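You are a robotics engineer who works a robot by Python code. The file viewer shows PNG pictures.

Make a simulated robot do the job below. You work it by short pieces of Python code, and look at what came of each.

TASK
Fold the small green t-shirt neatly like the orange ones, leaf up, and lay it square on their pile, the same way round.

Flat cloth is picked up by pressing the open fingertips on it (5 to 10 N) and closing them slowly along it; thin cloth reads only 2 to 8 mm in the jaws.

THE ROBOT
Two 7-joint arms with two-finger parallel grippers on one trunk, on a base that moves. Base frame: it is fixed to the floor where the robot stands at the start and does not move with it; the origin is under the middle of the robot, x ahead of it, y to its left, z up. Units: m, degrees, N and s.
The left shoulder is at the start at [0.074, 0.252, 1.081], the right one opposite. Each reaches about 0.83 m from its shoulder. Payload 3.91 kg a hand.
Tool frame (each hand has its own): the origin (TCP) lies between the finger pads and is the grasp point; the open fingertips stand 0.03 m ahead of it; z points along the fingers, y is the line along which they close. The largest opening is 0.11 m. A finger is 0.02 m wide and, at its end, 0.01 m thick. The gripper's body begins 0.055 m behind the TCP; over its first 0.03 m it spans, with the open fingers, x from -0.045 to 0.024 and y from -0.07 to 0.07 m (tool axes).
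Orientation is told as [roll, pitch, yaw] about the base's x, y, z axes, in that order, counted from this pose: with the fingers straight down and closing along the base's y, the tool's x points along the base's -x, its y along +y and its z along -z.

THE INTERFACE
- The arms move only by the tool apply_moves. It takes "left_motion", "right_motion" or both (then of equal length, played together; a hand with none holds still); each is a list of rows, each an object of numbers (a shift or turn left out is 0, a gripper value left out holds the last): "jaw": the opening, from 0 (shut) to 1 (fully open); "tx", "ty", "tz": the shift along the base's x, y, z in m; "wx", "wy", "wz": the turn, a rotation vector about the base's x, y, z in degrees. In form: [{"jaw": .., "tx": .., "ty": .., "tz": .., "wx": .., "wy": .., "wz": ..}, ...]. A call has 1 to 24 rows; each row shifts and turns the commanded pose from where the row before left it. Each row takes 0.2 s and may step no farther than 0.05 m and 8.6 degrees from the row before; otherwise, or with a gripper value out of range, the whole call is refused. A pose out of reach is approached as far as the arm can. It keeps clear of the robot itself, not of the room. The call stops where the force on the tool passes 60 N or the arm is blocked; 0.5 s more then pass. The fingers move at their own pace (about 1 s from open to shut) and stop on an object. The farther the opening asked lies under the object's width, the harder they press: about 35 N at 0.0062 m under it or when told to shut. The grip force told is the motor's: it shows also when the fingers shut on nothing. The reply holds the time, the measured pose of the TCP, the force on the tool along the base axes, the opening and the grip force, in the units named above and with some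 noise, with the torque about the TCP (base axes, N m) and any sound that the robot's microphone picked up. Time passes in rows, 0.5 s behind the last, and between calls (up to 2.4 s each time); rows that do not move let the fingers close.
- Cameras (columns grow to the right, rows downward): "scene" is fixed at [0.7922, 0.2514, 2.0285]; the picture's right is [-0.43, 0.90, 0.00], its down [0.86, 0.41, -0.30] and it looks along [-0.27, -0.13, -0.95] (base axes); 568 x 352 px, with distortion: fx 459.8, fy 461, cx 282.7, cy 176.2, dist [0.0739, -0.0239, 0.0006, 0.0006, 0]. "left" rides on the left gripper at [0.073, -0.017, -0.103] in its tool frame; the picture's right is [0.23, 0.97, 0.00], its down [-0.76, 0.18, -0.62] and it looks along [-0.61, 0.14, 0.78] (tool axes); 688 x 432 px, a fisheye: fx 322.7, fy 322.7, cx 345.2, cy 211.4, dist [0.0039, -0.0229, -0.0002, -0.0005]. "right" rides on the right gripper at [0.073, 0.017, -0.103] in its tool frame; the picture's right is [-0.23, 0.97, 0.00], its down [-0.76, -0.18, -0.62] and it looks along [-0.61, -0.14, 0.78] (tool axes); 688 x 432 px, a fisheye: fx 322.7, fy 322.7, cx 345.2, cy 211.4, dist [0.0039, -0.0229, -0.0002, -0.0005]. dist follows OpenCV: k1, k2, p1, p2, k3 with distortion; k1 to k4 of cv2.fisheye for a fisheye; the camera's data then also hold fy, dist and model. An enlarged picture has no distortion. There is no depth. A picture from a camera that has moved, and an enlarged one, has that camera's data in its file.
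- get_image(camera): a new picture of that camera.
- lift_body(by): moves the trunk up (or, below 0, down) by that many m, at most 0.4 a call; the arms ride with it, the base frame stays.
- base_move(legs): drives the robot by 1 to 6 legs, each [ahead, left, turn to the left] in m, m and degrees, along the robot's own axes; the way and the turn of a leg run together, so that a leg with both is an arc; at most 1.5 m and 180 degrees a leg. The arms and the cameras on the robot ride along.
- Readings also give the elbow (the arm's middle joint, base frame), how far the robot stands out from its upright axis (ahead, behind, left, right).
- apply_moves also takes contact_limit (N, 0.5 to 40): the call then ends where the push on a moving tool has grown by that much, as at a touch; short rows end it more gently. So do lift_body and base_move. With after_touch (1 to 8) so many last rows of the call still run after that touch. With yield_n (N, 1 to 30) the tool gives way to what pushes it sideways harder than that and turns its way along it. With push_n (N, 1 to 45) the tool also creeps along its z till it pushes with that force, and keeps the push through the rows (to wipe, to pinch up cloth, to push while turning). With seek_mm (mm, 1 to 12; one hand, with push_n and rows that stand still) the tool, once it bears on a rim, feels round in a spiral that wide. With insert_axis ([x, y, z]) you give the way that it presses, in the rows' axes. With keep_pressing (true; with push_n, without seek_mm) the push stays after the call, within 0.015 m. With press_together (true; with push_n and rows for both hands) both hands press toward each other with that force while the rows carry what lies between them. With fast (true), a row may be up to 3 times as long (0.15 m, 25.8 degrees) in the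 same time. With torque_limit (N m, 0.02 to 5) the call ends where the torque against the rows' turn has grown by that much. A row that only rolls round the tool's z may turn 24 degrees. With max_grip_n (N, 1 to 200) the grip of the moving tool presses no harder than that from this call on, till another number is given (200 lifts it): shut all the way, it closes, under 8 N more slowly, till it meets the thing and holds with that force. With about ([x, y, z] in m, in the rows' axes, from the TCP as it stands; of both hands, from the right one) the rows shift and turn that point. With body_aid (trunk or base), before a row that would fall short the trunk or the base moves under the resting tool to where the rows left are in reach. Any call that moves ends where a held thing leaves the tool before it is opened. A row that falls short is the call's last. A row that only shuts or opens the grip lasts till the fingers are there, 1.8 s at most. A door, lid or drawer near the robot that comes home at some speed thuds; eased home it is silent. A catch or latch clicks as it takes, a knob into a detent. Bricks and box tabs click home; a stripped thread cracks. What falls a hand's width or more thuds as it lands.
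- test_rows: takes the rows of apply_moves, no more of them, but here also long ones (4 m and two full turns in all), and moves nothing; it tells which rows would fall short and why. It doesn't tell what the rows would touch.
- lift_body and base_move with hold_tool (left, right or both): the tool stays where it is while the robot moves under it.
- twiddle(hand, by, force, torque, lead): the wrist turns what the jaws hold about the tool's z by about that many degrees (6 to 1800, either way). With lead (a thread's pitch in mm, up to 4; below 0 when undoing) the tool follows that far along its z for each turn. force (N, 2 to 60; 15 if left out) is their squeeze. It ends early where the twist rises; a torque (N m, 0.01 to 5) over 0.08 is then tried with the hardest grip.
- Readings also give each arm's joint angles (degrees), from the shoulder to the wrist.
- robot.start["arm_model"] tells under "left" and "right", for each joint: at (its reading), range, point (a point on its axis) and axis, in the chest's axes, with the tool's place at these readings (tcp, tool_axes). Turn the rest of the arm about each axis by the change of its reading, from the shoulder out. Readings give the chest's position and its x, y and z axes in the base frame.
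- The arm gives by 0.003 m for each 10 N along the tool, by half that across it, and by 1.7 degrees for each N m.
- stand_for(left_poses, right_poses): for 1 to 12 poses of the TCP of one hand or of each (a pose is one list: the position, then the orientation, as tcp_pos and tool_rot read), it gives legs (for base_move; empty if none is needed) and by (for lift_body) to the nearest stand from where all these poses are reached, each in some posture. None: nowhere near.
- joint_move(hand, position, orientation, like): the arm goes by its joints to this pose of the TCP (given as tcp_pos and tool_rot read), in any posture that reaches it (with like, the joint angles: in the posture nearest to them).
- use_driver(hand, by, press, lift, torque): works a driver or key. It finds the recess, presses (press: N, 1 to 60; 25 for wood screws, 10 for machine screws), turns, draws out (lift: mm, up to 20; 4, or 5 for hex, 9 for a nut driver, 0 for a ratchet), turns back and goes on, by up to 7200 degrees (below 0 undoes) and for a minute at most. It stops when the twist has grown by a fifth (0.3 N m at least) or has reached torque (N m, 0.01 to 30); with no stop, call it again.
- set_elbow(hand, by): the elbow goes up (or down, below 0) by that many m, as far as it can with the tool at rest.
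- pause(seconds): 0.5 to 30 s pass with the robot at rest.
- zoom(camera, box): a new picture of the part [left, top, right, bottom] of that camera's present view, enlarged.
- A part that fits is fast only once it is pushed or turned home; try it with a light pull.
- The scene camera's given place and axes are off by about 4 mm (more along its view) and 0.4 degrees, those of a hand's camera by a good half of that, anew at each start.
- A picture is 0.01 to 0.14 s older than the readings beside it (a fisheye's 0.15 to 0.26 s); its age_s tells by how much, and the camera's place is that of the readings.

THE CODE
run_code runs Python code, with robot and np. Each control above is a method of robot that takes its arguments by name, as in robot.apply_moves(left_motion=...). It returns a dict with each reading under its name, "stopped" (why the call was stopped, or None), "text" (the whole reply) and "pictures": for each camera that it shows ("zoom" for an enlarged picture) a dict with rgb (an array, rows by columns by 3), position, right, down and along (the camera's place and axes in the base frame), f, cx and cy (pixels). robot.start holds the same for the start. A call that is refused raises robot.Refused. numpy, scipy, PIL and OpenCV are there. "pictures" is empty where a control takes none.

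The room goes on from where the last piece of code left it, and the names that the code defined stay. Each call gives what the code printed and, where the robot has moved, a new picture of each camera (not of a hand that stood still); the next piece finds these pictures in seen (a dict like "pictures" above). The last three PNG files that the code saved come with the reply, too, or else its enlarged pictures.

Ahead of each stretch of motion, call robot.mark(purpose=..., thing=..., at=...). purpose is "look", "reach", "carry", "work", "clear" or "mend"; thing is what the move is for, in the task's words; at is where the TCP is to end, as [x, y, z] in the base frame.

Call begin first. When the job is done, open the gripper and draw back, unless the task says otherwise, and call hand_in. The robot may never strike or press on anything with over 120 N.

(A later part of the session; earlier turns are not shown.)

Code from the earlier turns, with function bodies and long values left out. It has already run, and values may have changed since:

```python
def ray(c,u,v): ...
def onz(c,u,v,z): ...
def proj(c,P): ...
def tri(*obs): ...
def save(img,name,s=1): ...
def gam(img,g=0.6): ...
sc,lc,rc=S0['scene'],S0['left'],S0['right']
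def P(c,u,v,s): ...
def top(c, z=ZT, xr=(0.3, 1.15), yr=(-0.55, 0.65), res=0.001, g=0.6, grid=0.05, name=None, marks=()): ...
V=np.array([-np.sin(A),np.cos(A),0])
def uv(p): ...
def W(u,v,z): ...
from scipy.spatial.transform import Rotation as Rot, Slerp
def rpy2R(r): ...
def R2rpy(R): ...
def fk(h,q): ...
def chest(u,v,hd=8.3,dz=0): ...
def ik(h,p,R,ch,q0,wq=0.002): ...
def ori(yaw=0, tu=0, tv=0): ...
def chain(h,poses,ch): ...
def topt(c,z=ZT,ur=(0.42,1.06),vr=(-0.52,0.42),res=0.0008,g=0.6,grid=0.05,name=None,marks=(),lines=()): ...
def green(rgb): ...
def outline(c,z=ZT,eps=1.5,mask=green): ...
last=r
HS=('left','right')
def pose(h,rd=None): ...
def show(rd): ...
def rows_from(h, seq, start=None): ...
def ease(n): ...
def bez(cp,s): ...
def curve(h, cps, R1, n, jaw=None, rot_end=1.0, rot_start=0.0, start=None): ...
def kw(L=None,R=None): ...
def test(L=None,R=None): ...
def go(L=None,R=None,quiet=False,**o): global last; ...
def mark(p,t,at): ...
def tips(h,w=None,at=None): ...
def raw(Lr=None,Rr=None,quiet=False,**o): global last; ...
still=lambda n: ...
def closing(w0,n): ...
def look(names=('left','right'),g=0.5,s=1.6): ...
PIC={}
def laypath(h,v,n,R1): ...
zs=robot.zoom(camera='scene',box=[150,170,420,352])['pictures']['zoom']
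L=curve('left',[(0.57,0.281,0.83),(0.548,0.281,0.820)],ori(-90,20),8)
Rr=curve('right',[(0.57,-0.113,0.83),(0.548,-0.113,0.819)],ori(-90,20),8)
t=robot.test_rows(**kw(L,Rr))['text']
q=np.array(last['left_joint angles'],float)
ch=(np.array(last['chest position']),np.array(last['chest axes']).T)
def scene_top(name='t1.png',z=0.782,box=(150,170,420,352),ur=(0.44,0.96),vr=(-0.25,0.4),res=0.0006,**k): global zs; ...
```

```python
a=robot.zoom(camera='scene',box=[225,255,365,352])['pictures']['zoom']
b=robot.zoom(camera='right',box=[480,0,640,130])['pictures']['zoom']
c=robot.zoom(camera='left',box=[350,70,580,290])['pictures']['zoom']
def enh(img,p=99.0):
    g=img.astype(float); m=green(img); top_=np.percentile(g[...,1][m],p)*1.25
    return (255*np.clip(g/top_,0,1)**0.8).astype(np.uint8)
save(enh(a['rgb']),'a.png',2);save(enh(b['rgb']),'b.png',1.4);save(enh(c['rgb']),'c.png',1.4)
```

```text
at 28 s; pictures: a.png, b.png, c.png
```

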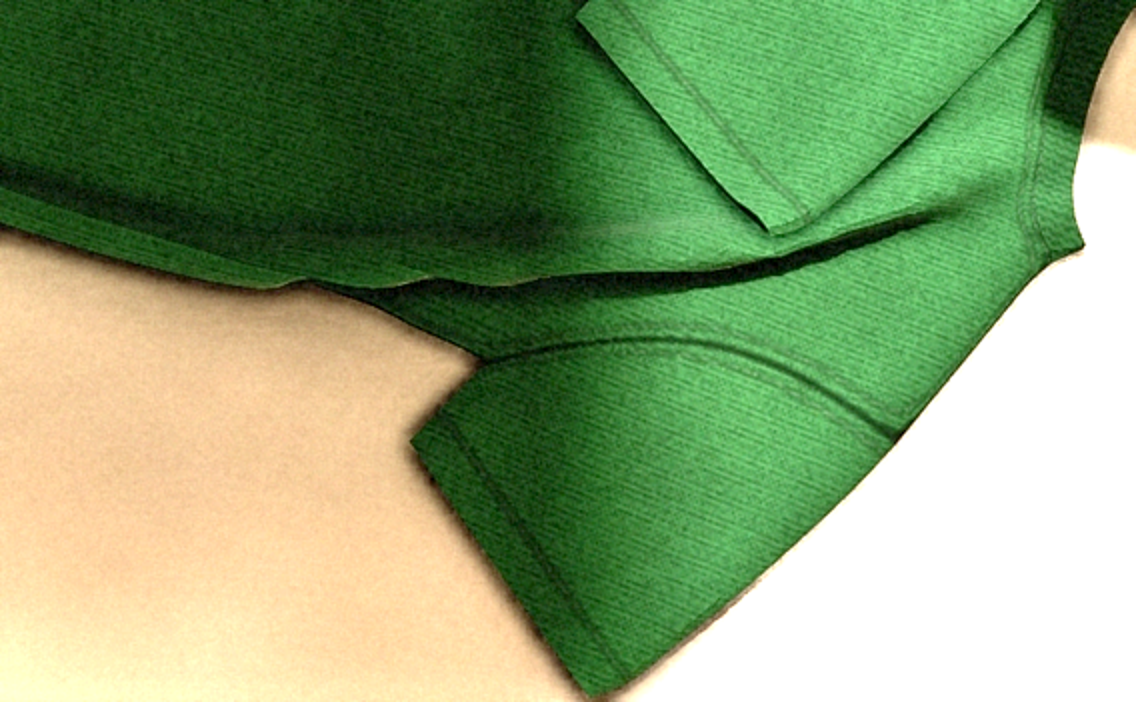

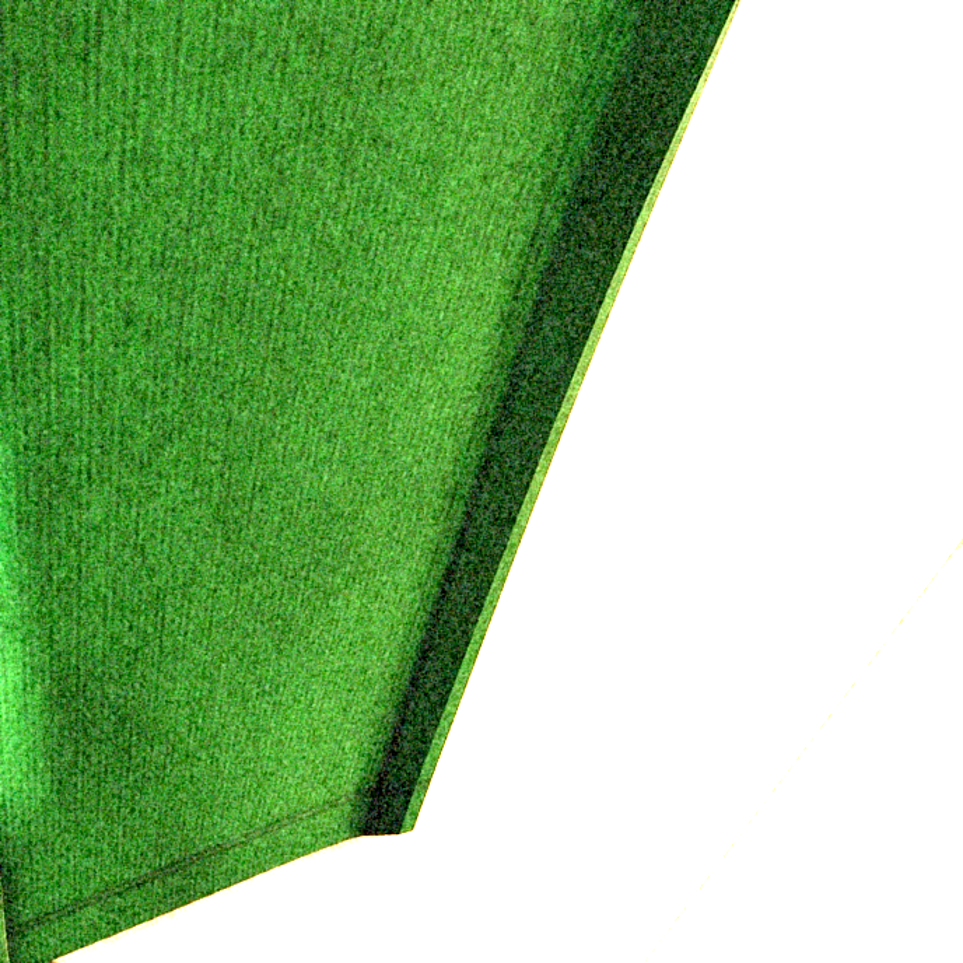

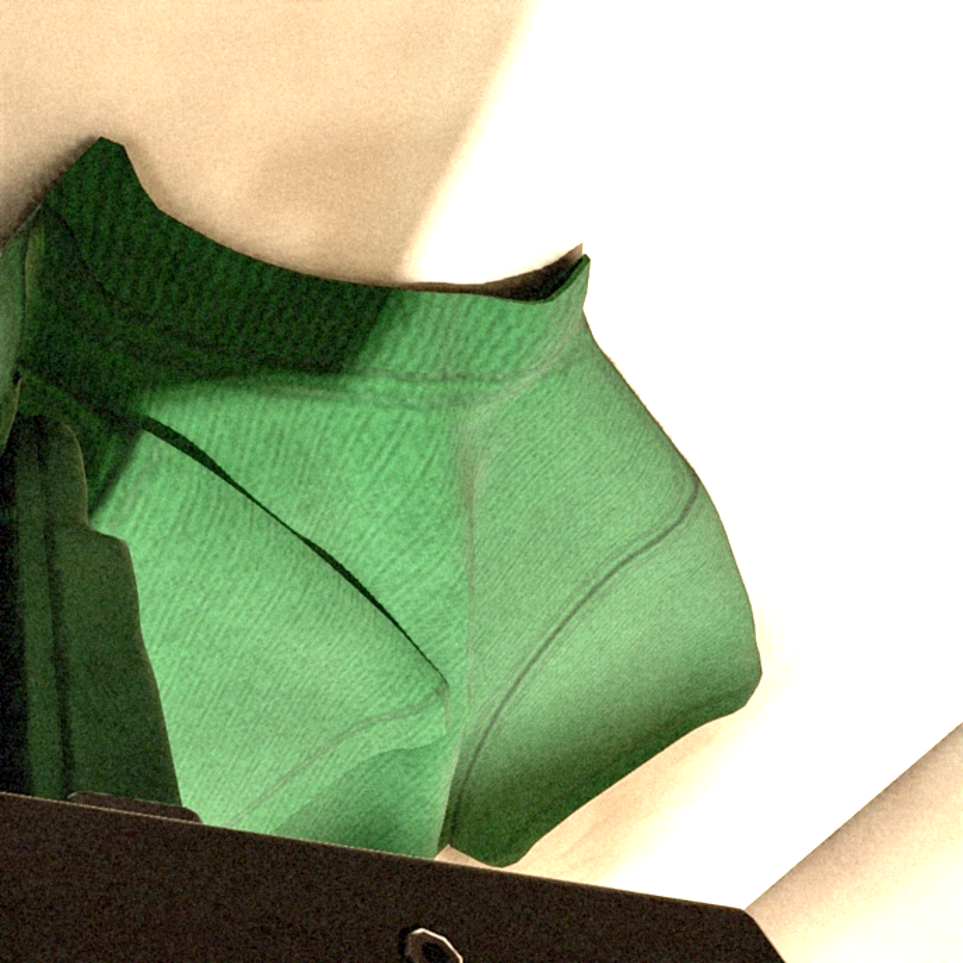

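```python
a2=robot.zoom(camera='scene',box=[180,245,240,295])['pictures']['zoom']
save(enh(a2['rgb']),'a.png',2)
print({k:v for k,v in a2.items() if k!='rgb'})
for px in ((412,830),(398,833),(360,836),(55,960)):
    print(px,[uv(onz(*P(b,*px,1.4),z)) for z in (0.778,0.785,0.795)])
```

```text
{'position': array([0.7922, 0.2514, 2.0285]), 'right': array([-0.434 ,  0.9009,  0.    ]), 'down': array([ 0.86  ,  0.4143, -0.2979]), 'along': array([-0.2684, -0.1293, -0.9546]), 'f': 3258.9, 'cx': 796.7, 'cy': -484.0, 'age_s': 0.046}
(412, 830) [array([ 0.7979, -0.1308,  0.778 ]), array([ 0.7849, -0.1264,  0.785 ]), array([ 0.7662, -0.1201,  0.795 ])]
(398, 833) [array([ 0.7902, -0.1297,  0.778 ]), array([ 0.7775, -0.1253,  0.785 ]), array([ 0.7594, -0.1191,  0.795 ])]
(360, 836) [array([ 0.7689, -0.1246,  0.778 ]), array([ 0.7572, -0.1205,  0.785 ]), array([ 0.7406, -0.1146,  0.795 ])]
(55, 960) [array([ 0.6343, -0.1259,  0.778 ]), array([ 0.6292, -0.1217,  0.785 ]), array([ 0.6219, -0.1158,  0.795 ])]
at 28 s; pictures: a.png
```

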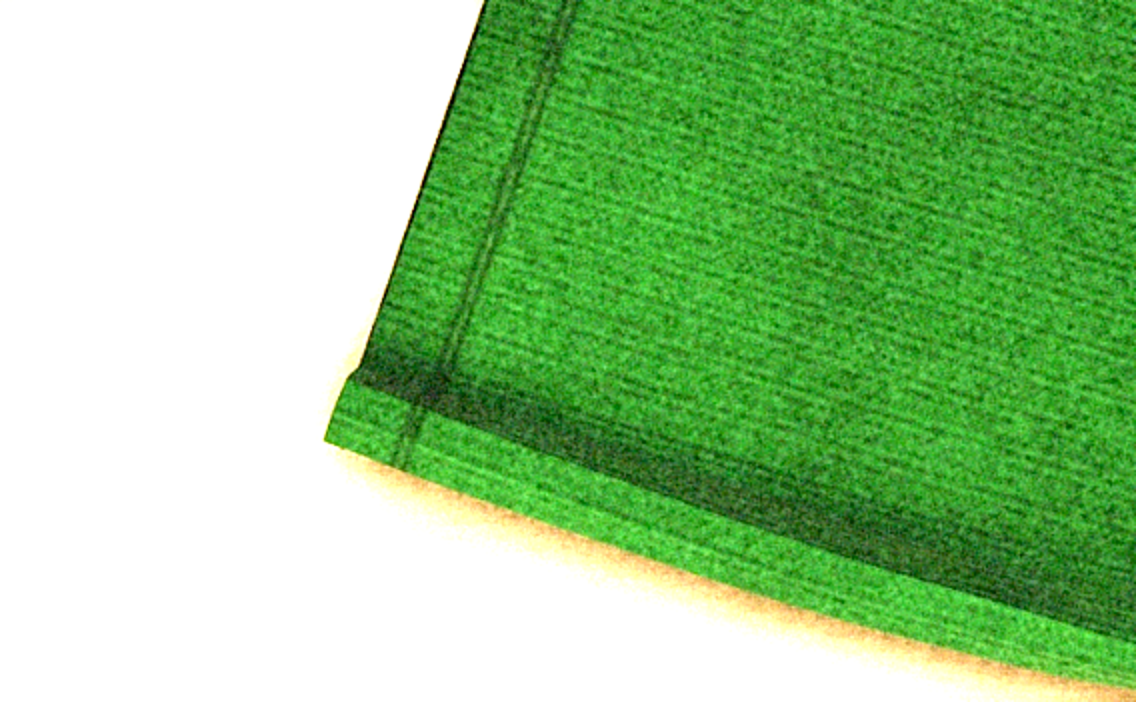

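```python
mark('clear','green t-shirt, first side fold',(0.55,0.281,0.86))
def hold(h,n,jaws):
    p,R=pose(h); return [(p,R,j) for j in jaws]
def up(h,dz,n,jaw=None,du=0,dv=0):
    p,R=pose(h); return [(p+W(du,dv,dz)*(i+1)/n,R,jaw) for i in range(n)]
L=hold('left',3,[0.014/0.11,0.028/0.11,0.028/0.11])+up('left',0.04,3)
Rr=hold('right',3,[0.014/0.11,0.028/0.11,0.028/0.11])+up('right',0.04,3)
rd=go(L,Rr)
scene_top('t1.png')
```

```text
t 30.5 stopped None
left uvz [0.5473 0.2814 0.8601] zaxis [ 0.345 -0.002 -0.938] yaxis [0.938 0.001 0.345] F [ 0.   0.  -0.5] w 0.0277 gf 0.0 
   q [102.2, 105.2, -82.6, 142.9, 71.2, -63.0, -50.9] elbow [0.217 0.429 1.099]
right uvz [ 0.5478 -0.1131  0.8599] zaxis [ 0.34 -0.   -0.94] yaxis [ 0.94 -0.    0.34] F [ 0.5 -0.4  0.3] w 0.0284 gf 0.0 
   q [130.7, 1.5, -103.2, 129.6, -105.9, 87.6, 43.3] elbow [ 0.653 -0.356  1.123]
  > left joints allow a turn about the tool's z of: [120.0, -220.0]
  > right joints allow a turn about the tool's z of: [140.0, -220.0]
chest [ 0.2924 -0.1479  1.0863]
at 30 s; pictures: scene, right, left, t1.png
```

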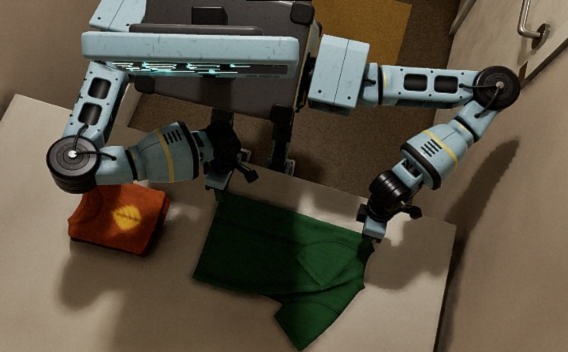

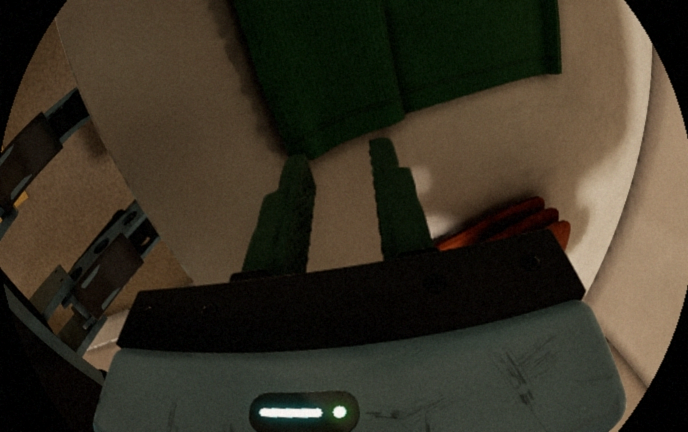

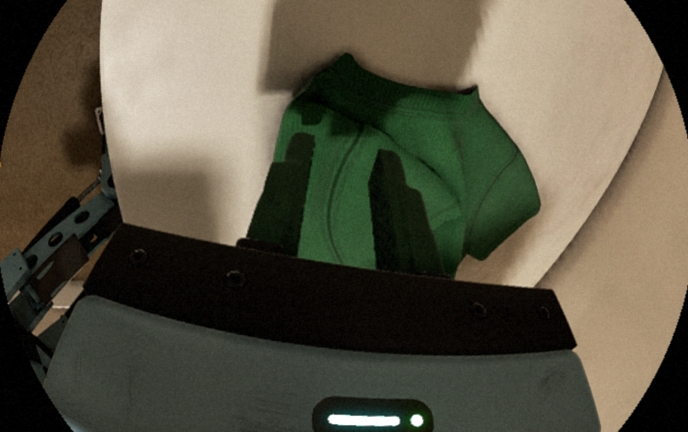

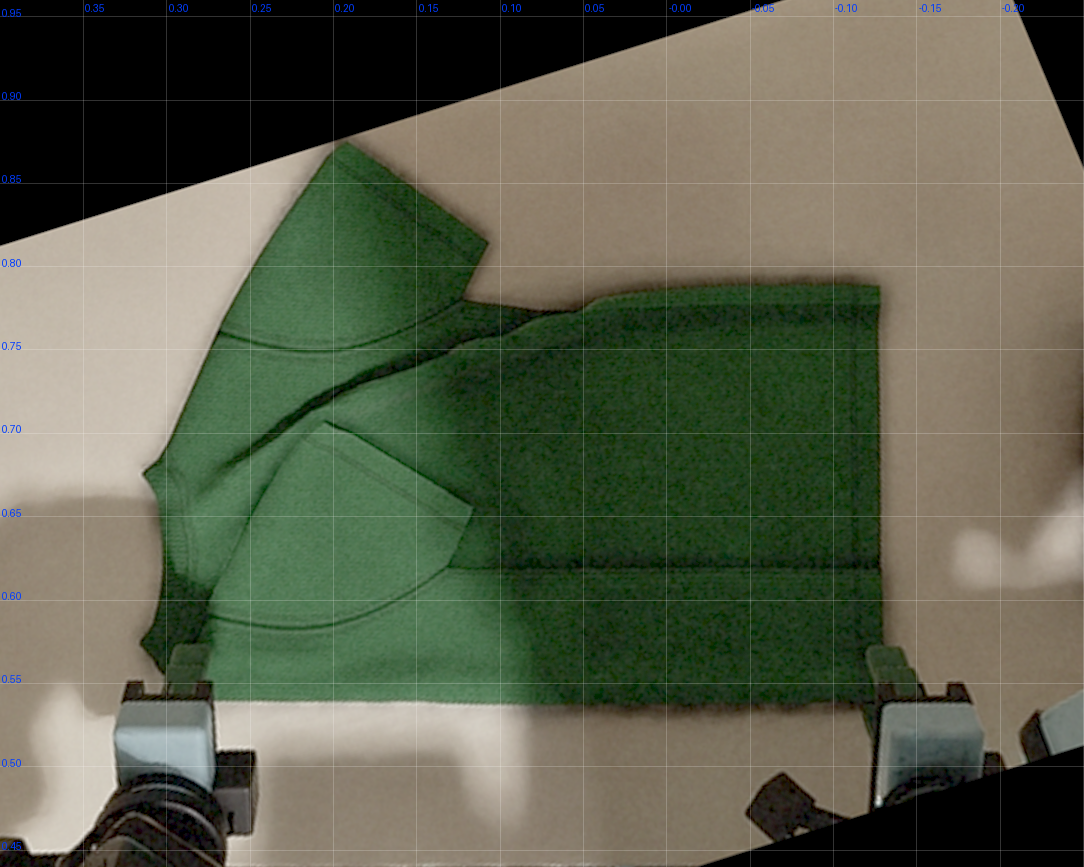

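```python
mark('reach','green t-shirt, far sleeve and far hem corner',(0.832,0.186,0.81))
L=curve('left',[(0.66,0.25,0.90),(0.82,0.19,0.90),(0.832,0.186,0.835)],ori(-90),13,jaw=0.04/0.11)
Rr=curve('right',[(0.64,-0.11,0.90),(0.77,-0.108,0.90),(0.778,-0.108,0.835)],ori(-90),13,jaw=0.036/0.11)
t=robot.test_rows(**kw(L,Rr))['text']; print(t)
if 'every row is in reach' in t:
    rd=go(L,Rr)
    for h in HS: PIC[h]=robot.get_image(camera=h)['pictures'][h]
    topt(PIC['left'],0.782,ur=(0.5,0.92),vr=(0.06,0.36),res=0.0005,grid=0.02,name='t1.png',lines=tips('left'),g=0.45)
    topt(PIC['right'],0.782,ur=(0.5,0.86),vr=(-0.18,0.04),res=0.0005,grid=0.02,name='t2.png',lines=tips('right'),g=0.4)
    scene_top('t3.png')
```

```text
every row is in reach
t 33.5 stopped None
left uvz [0.8328 0.1863 0.8351] zaxis [ 0.002  0.002 -1.   ] yaxis [ 1.    -0.     0.002] F [-0.2  0.1 -0.2] w 0.0399 gf 0.0 
   q [110.1, 39.6, -81.1, 73.4, 81.3, -89.4, -60.5] elbow [0.551 0.311 1.033]
right uvz [ 0.7774 -0.1077  0.8347] zaxis [-0.002 -0.    -1.   ] yaxis [ 1.     0.005 -0.002] F [-0.1 -0.1  0.2] w 0.0356 gf 0.1 
   q [120.7, 7.1, -99.5, 76.3, -88.0, 80.7, -17.6] elbow [ 0.659 -0.388  1.073]
  > left joints allow a turn about the tool's z of: [110.0, -230.0]
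  > right joints allow a turn about the tool's z of: [190.0, -150.0]
chest [ 0.2915 -0.1477  1.0908]
at 33 s; pictures: scene, right, left, t1.png, t2.png, t3.png
```

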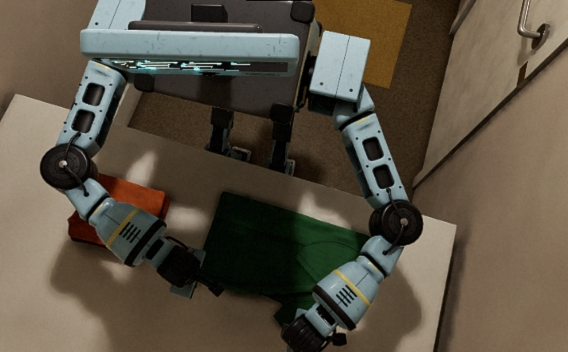

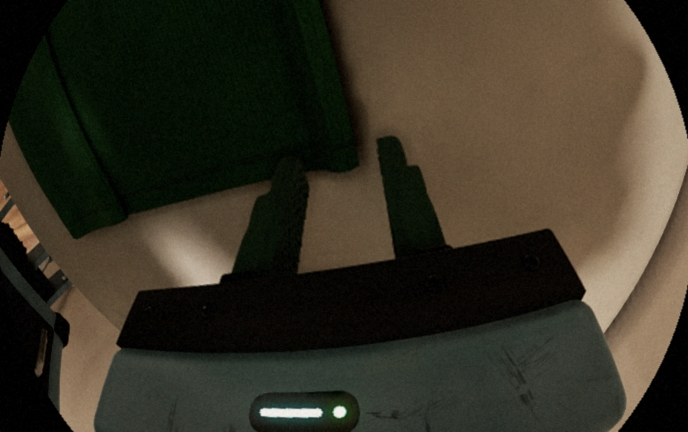

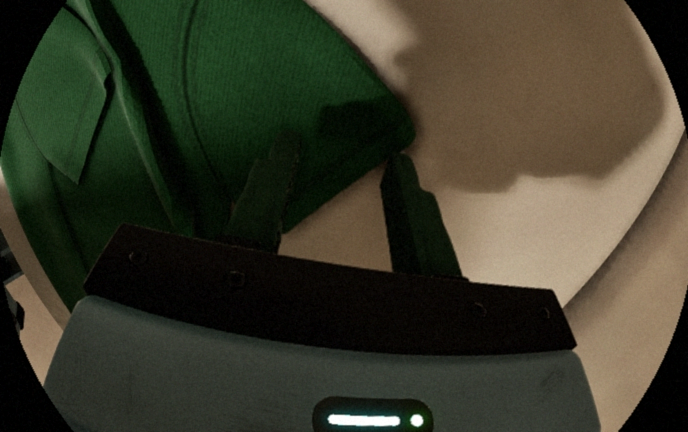

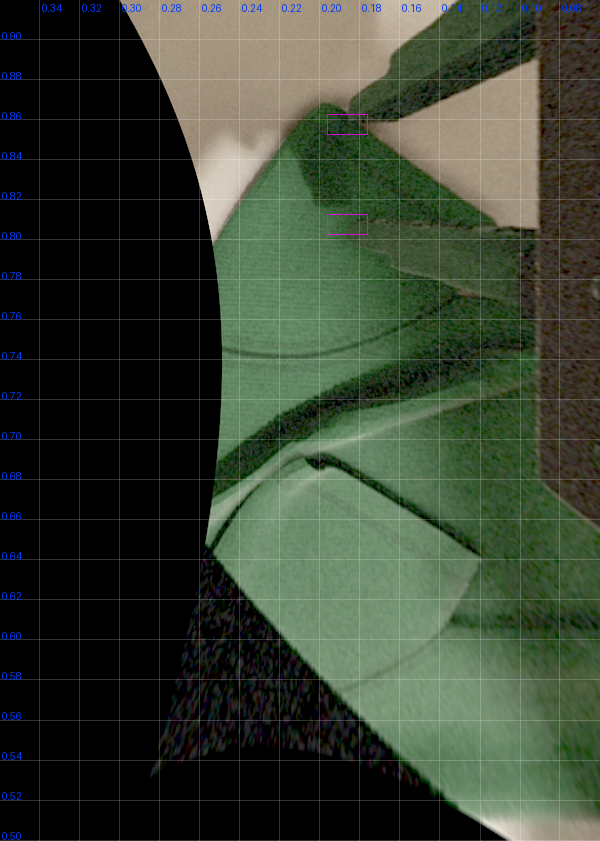

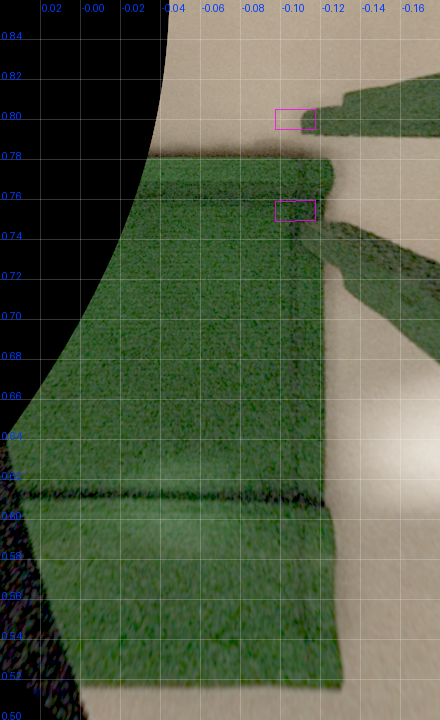

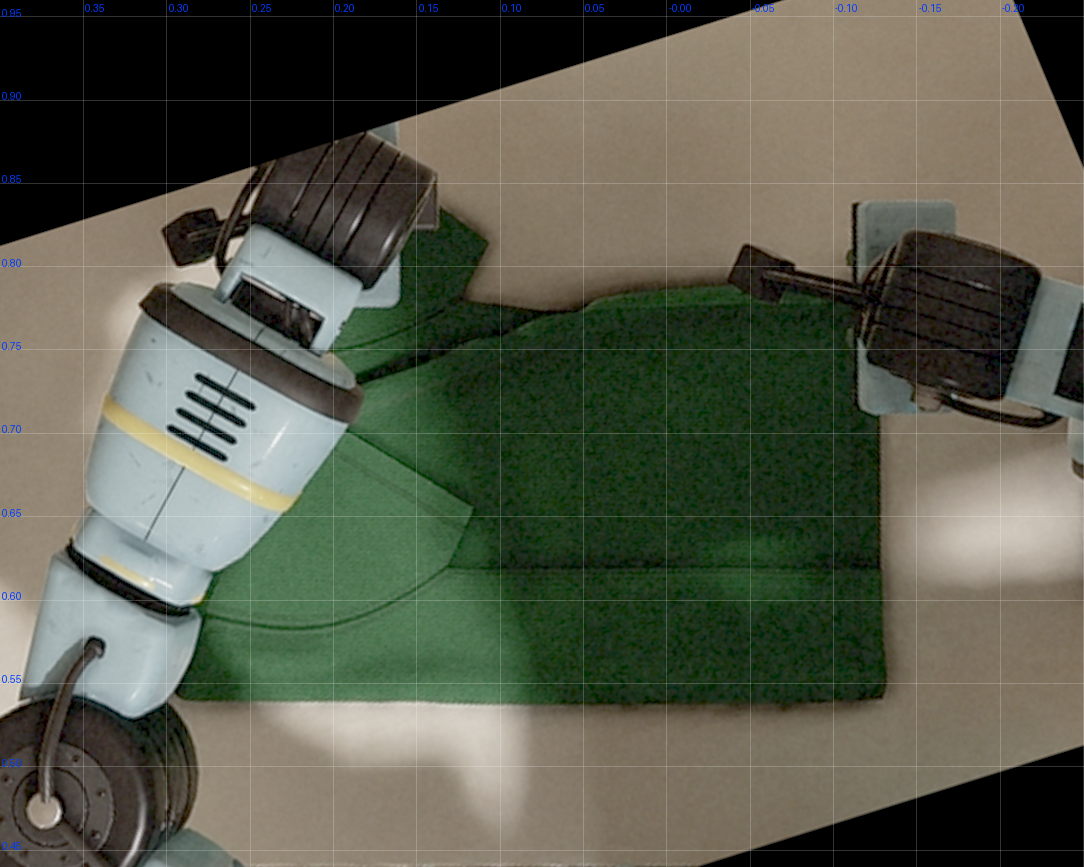

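```python
L=curve('left',[(0.826,0.194,0.822),(0.826,0.194,0.813)],ori(-90),4)
Rr=curve('right',[(0.773,-0.107,0.822),(0.773,-0.107,0.812)],ori(-90),4)
rd=go(L,Rr,quiet=True)
rd=raw(still(6),still(6),push_n=7)
def closing2(w0,n,shift,wend=0.011):
    out=[]
    for i in range(n):
        d=W(*shift)/(n+1)
        out.append({'jaw':float((w0+(wend-w0)*(i+1)/n)/0.11),'tx':float(d[0]),'ty':float(d[1])})
    out.append({'jaw':0.0,'tx':float(d[0]),'ty':float(d[1])})
    return out+still(2)
if min(rd['left_contact_force'][2],rd['right_contact_force'][2])>4:
    rd=raw(closing2(0.04,7,(-0.017,0,0)),closing2(0.036,7,(-0.015,0,0)),push_n=7)
look()
```

```text
t 36.1 stopped None
left uvz [0.8259 0.1931 0.8107] zaxis [ 0.  0. -1.] yaxis [ 1.    -0.002  0.   ] F [-0.5  1.1  7.4] w 0.0399 gf 0.2 
   q [107.5, 40.6, -81.1, 73.9, 80.2, -87.0, -61.1] elbow [0.544 0.316 1.021]
right uvz [ 0.7735 -0.1075  0.8086] zaxis [-0.002  0.    -1.   ] yaxis [ 1.    -0.003 -0.002] F [ 0.8 -0.9  7.1] w 0.0353 gf 0.0 
   q [118.3, 6.8, -100.7, 75.8, -89.8, 78.7, -16.9] elbow [ 0.658 -0.386  1.059]
  > left joints allow a turn about the tool's z of: [110.0, -230.0]
  > right joints allow a turn about the tool's z of: [190.0, -150.0]
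chest [ 0.2906 -0.1481  1.0909]
t 38.4 stopped None
left uvz [0.8101 0.1934 0.8106] zaxis [ 0.002  0.002 -1.   ] yaxis [1.    0.003 0.002] F [ 2.1 -0.   6.2] w 0.0026 gf 6.1 
   q [106.7, 43.4, -80.8, 79.2, 79.8, -87.2, -58.4] elbow [0.533 0.328 1.02 ]
right uvz [ 0.7583 -0.1071  0.8088] zaxis [ 0.005  0.007 -1.   ] yaxis [ 1.    -0.004  0.005] F [1.9 0.1 7.2] w 0.0033 gf 6.3 
   q [118.6, 8.0, -100.9, 80.5, -90.8, 78.1, -13.2] elbow [ 0.658 -0.393  1.06 ]
  > left joints allow a turn about the tool's z of: [110.0, -230.0]
  > right joints allow a turn about the tool's z of: [180.0, -150.0]
chest [ 0.291  -0.1482  1.0908]
at 38 s; pictures: scene, right, left, left.png, right.png
```

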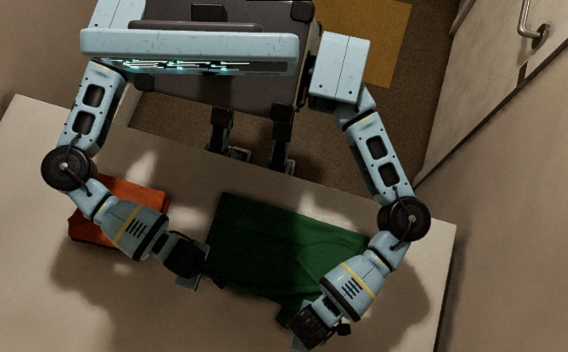

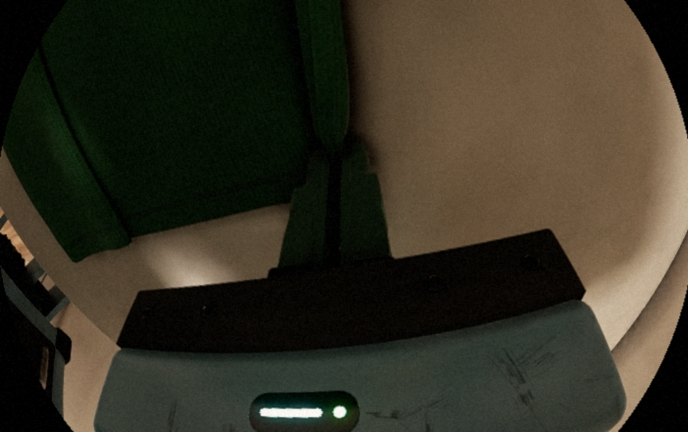

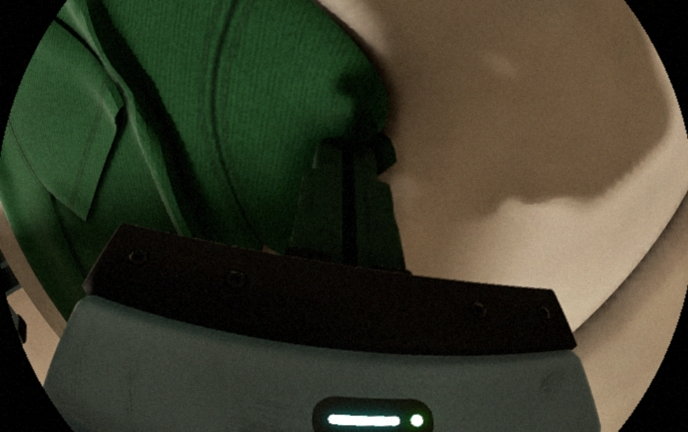

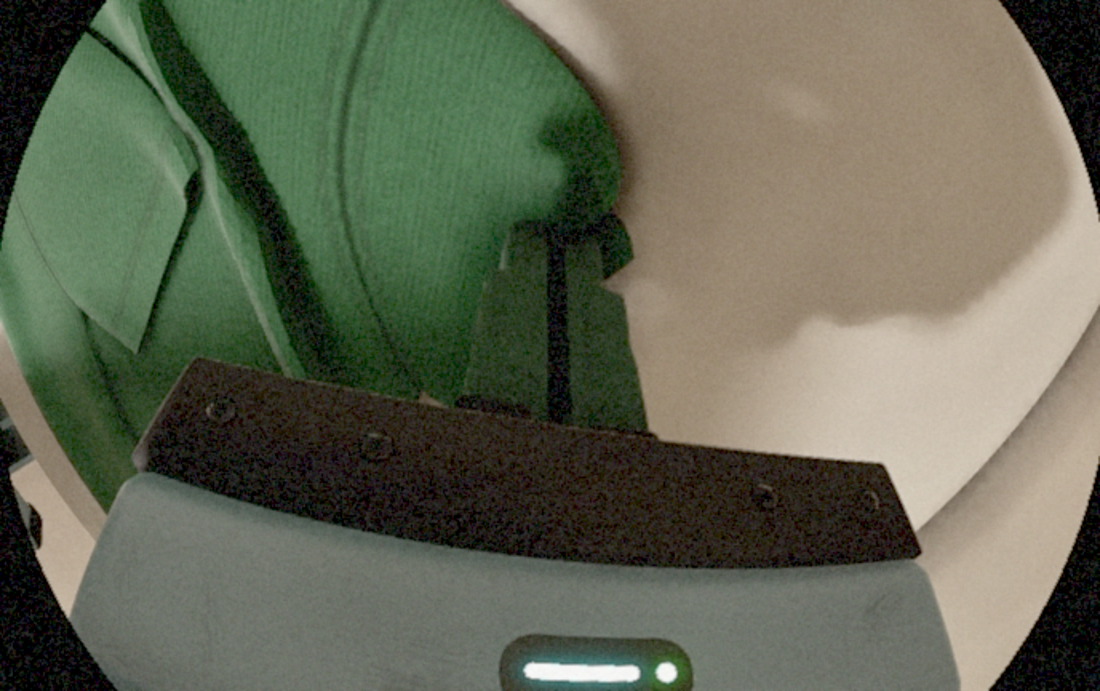

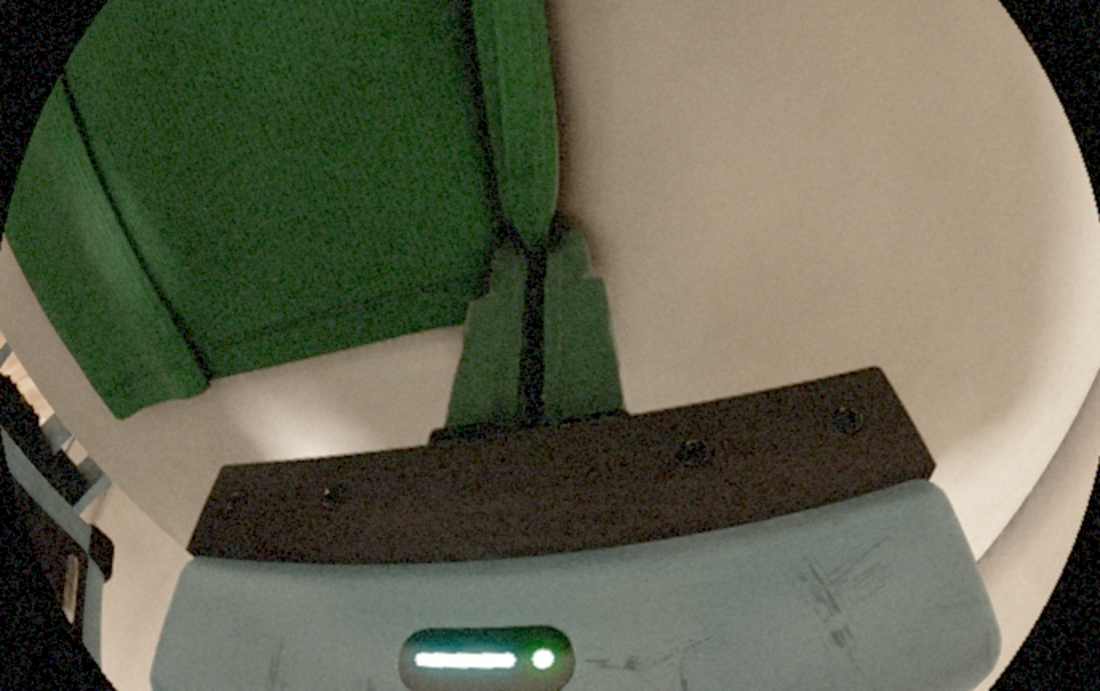

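```python
ZF={'left':0.7795,'right':0.7778}   # fingertip height on the bare table, as each arm reckons it
def tip(h):
    p,R=pose(h); return uv(p+0.03*R[:,2])
def arc(h,end,height,R1,n):
    t0=tip(h); t1=np.array(end,float); R=pose(h)[1]; sl=Slerp([0,1],Rot.from_matrix([R,R1])); seq=[]
    for e in ease(n):
        th=np.pi*e; k=(1-np.cos(th))/2
        t=t0+(t1-t0)*k; t[2]=t0[2]+(t1[2]-t0[2])*e+height*np.sin(th)
        Q=sl(e).as_matrix(); seq.append((W(*t)-0.03*Q[:,2],Q,None))
    return seq
mark('work','green t-shirt: fold the second side in',(0.603,0.194,0.832))
L=arc('left',(0.610,0.196,0.803),0.075,ori(-90,14),16)
Rr=arc('right',(0.657,-0.107,0.795),0.038,ori(-90,30),16)
t=robot.test_rows(**kw(L,Rr))['text']; print(t)
if 'every row is in reach' in t:
    rd=go(L,Rr)
    look(); scene_top('t3.png',z=0.788)
```

```text
every row is in reach
t 42.1 stopped None
left uvz [0.6012 0.1963 0.8276] zaxis [ 0.235 -0.001 -0.972] yaxis [ 0.972 -0.003  0.235] F [ 0.5 -0.4 -0.3] w 0.0026 gf 5.0 
   q [99.6, 79.0, -81.7, 137.7, 66.2, -76.7, -33.0] elbow [0.359 0.431 1.049]
right uvz [ 0.6417 -0.1073  0.8176] zaxis [ 0.494 -0.005 -0.869] yaxis [0.869 0.001 0.494] F [ 0.3 -0.6  0.5] w 0.003 gf 5.0 
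   q [125.9, 4.0, -111.5, 118.4, -121.8, 85.1, 34.3] elbow [ 0.658 -0.372  1.095]
  > left joints allow a turn about the tool's z of: [140.0, -200.0]
  > right joints allow a turn about the tool's z of: [170.0, -150.0]
chest [ 0.2916 -0.1478  1.0895]
at 42 s; pictures: scene, right, left, left.png, right.png, t3.png
```

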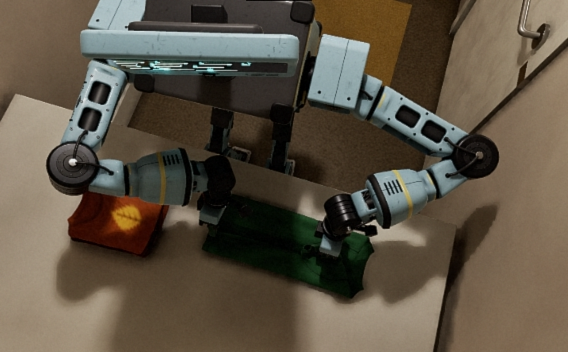

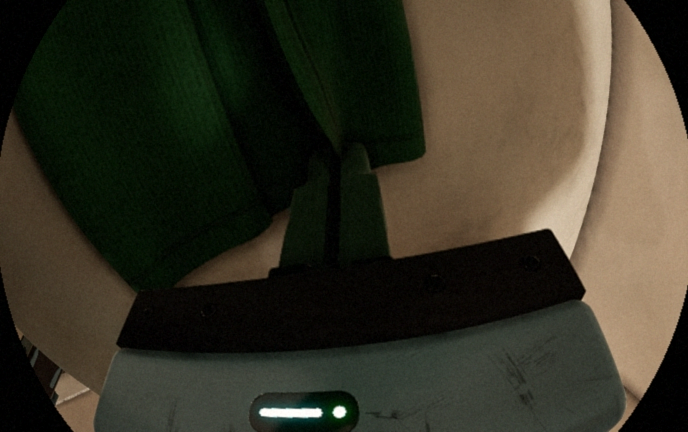

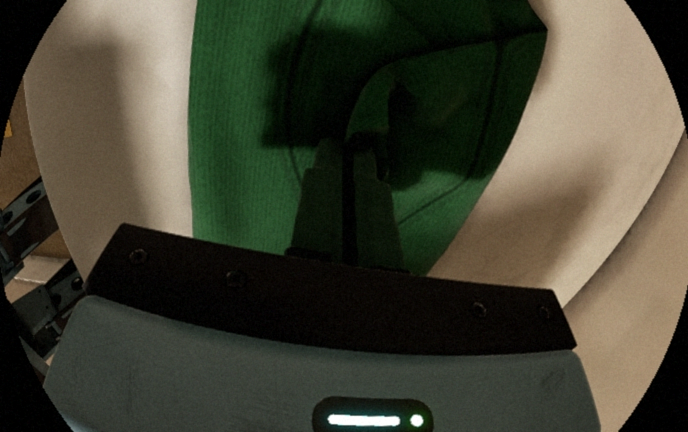

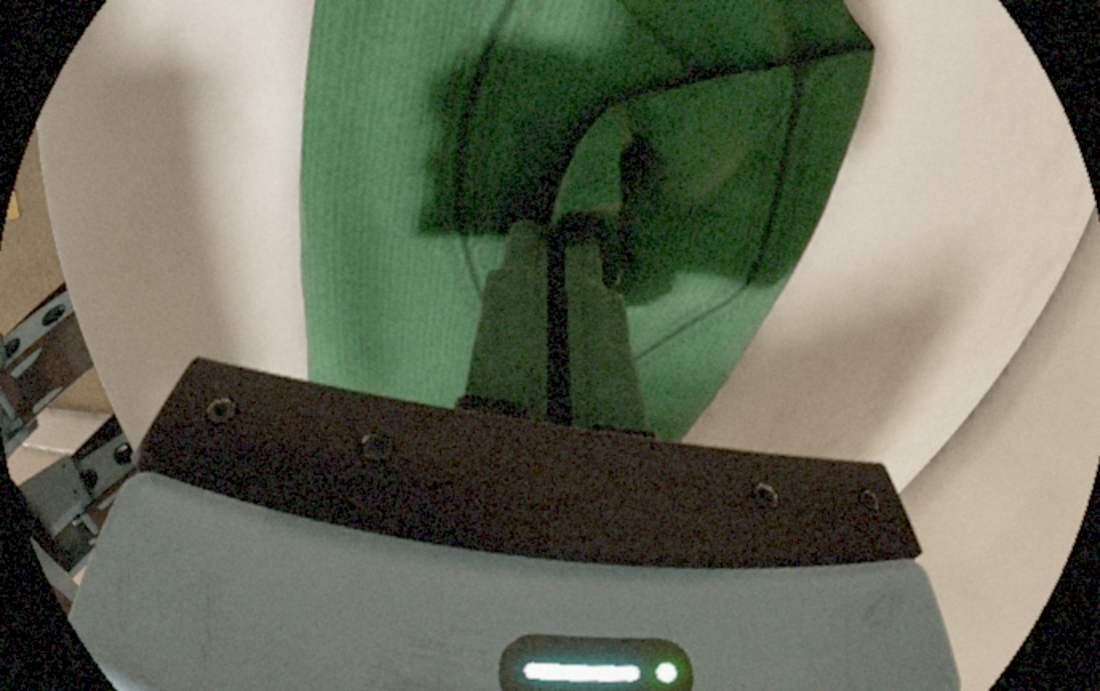

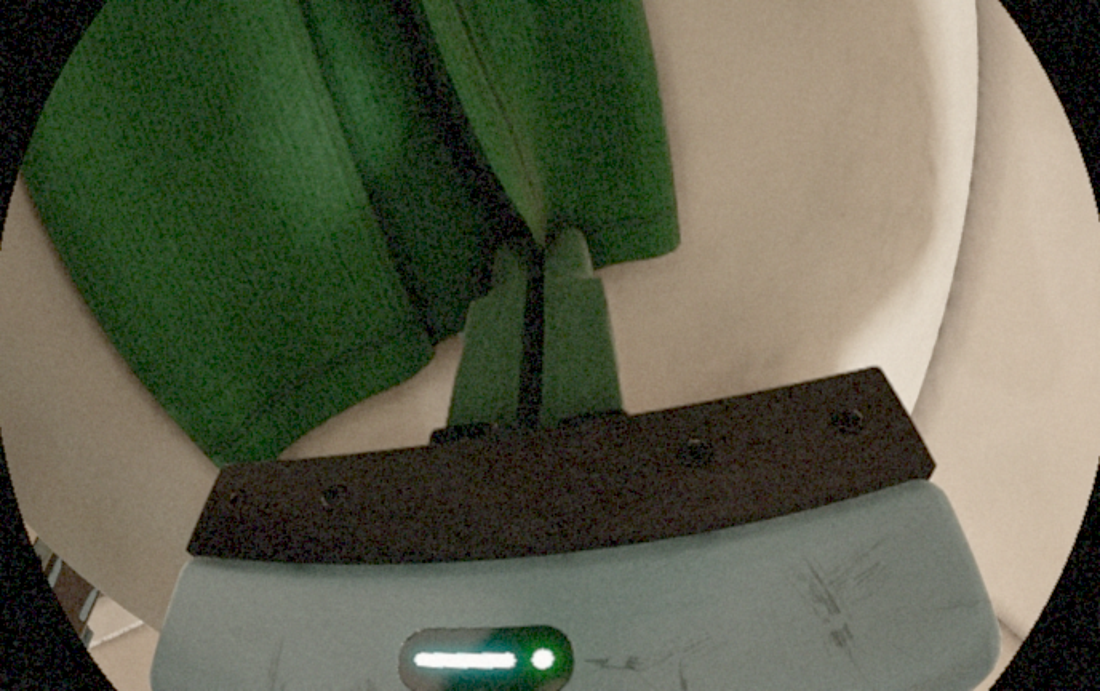

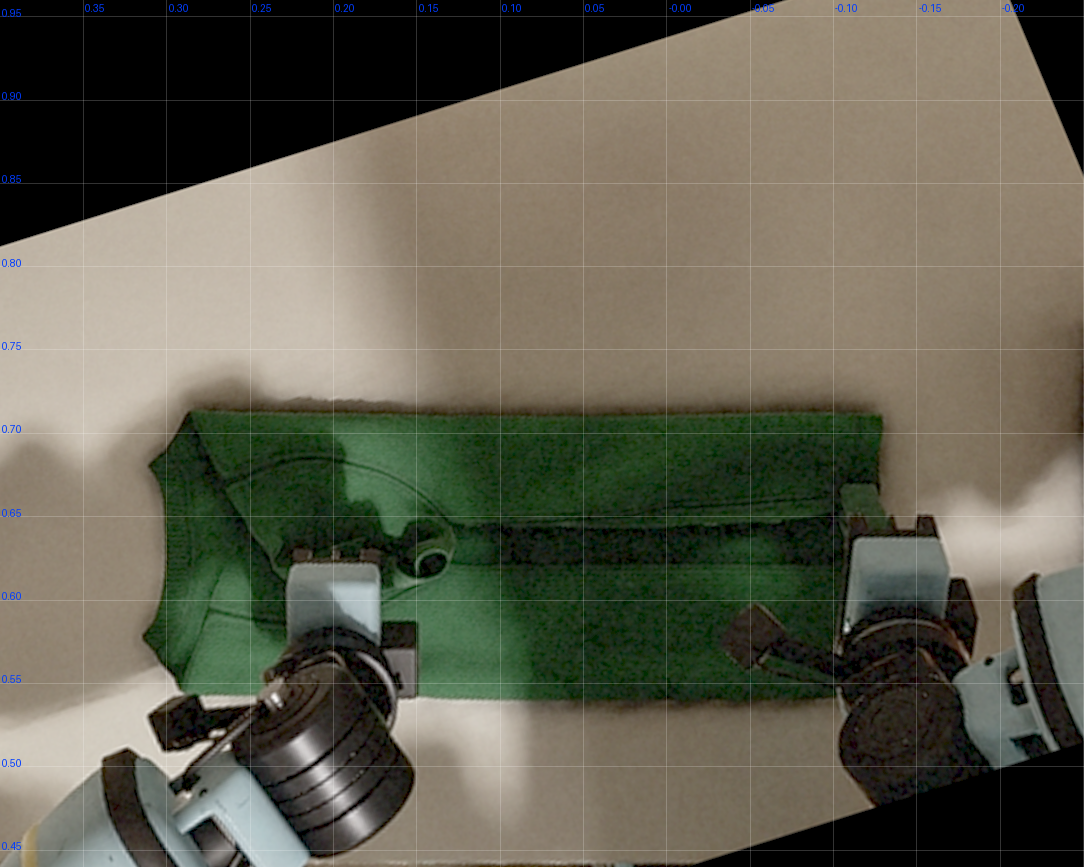

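```python
mark('clear','green t-shirt, second side fold',(0.575,0.196,0.875))
def release(h,steps):
    p,R=pose(h); return [(p+W(*d),R,w/0.11) for d,w in steps]
L=release('left',[((-0.005,0,0.001),0.014),((-0.012,0,0.003),0.028),((-0.020,0,0.006),0.034),((-0.027,0.004,0.014),0.034),((-0.030,0.010,0.030),0.034),((-0.030,0.014,0.048),0.034)])
Rr=release('right',[((-0.004,0,0.003),0.014),((-0.010,0,0.007),0.026),((-0.017,0,0.011),0.030),((-0.025,0,0.020),0.030),((-0.032,0,0.035),0.030),((-0.036,0,0.052),0.030)])
t=robot.test_rows(**kw(L,Rr))['text']; print(t)
if 'every row is in reach' in t:
    rd=go(L,Rr)
    look(); scene_top('t3.png',z=0.788)
```

```text
every row is in reach
t 43.9 stopped None
left uvz [0.5717 0.2098 0.8763] zaxis [ 0.237 -0.001 -0.972] yaxis [ 0.972 -0.003  0.237] F [ 0.  -0.4 -0.1] w 0.0337 gf 0.1 
   q [103.1, 86.7, -76.0, 143.6, 75.2, -80.3, -36.0] elbow [0.318 0.438 1.071]
right uvz [ 0.6054 -0.1077  0.8696] zaxis [ 0.492 -0.005 -0.87 ] yaxis [0.87  0.003 0.492] F [ 0.6 -0.3  0.4] w 0.03 gf 0.1 
   q [129.9, 3.2, -104.4, 125.2, -114.6, 91.6, 37.8] elbow [ 0.655 -0.366  1.122]
  > left joints allow a turn about the tool's z of: [130.0, -200.0]
  > right joints allow a turn about the tool's z of: [150.0, -220.0]
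chest [ 0.2917 -0.1479  1.0895]
at 44 s; pictures: scene, right, left, left.png, right.png, t3.png
```

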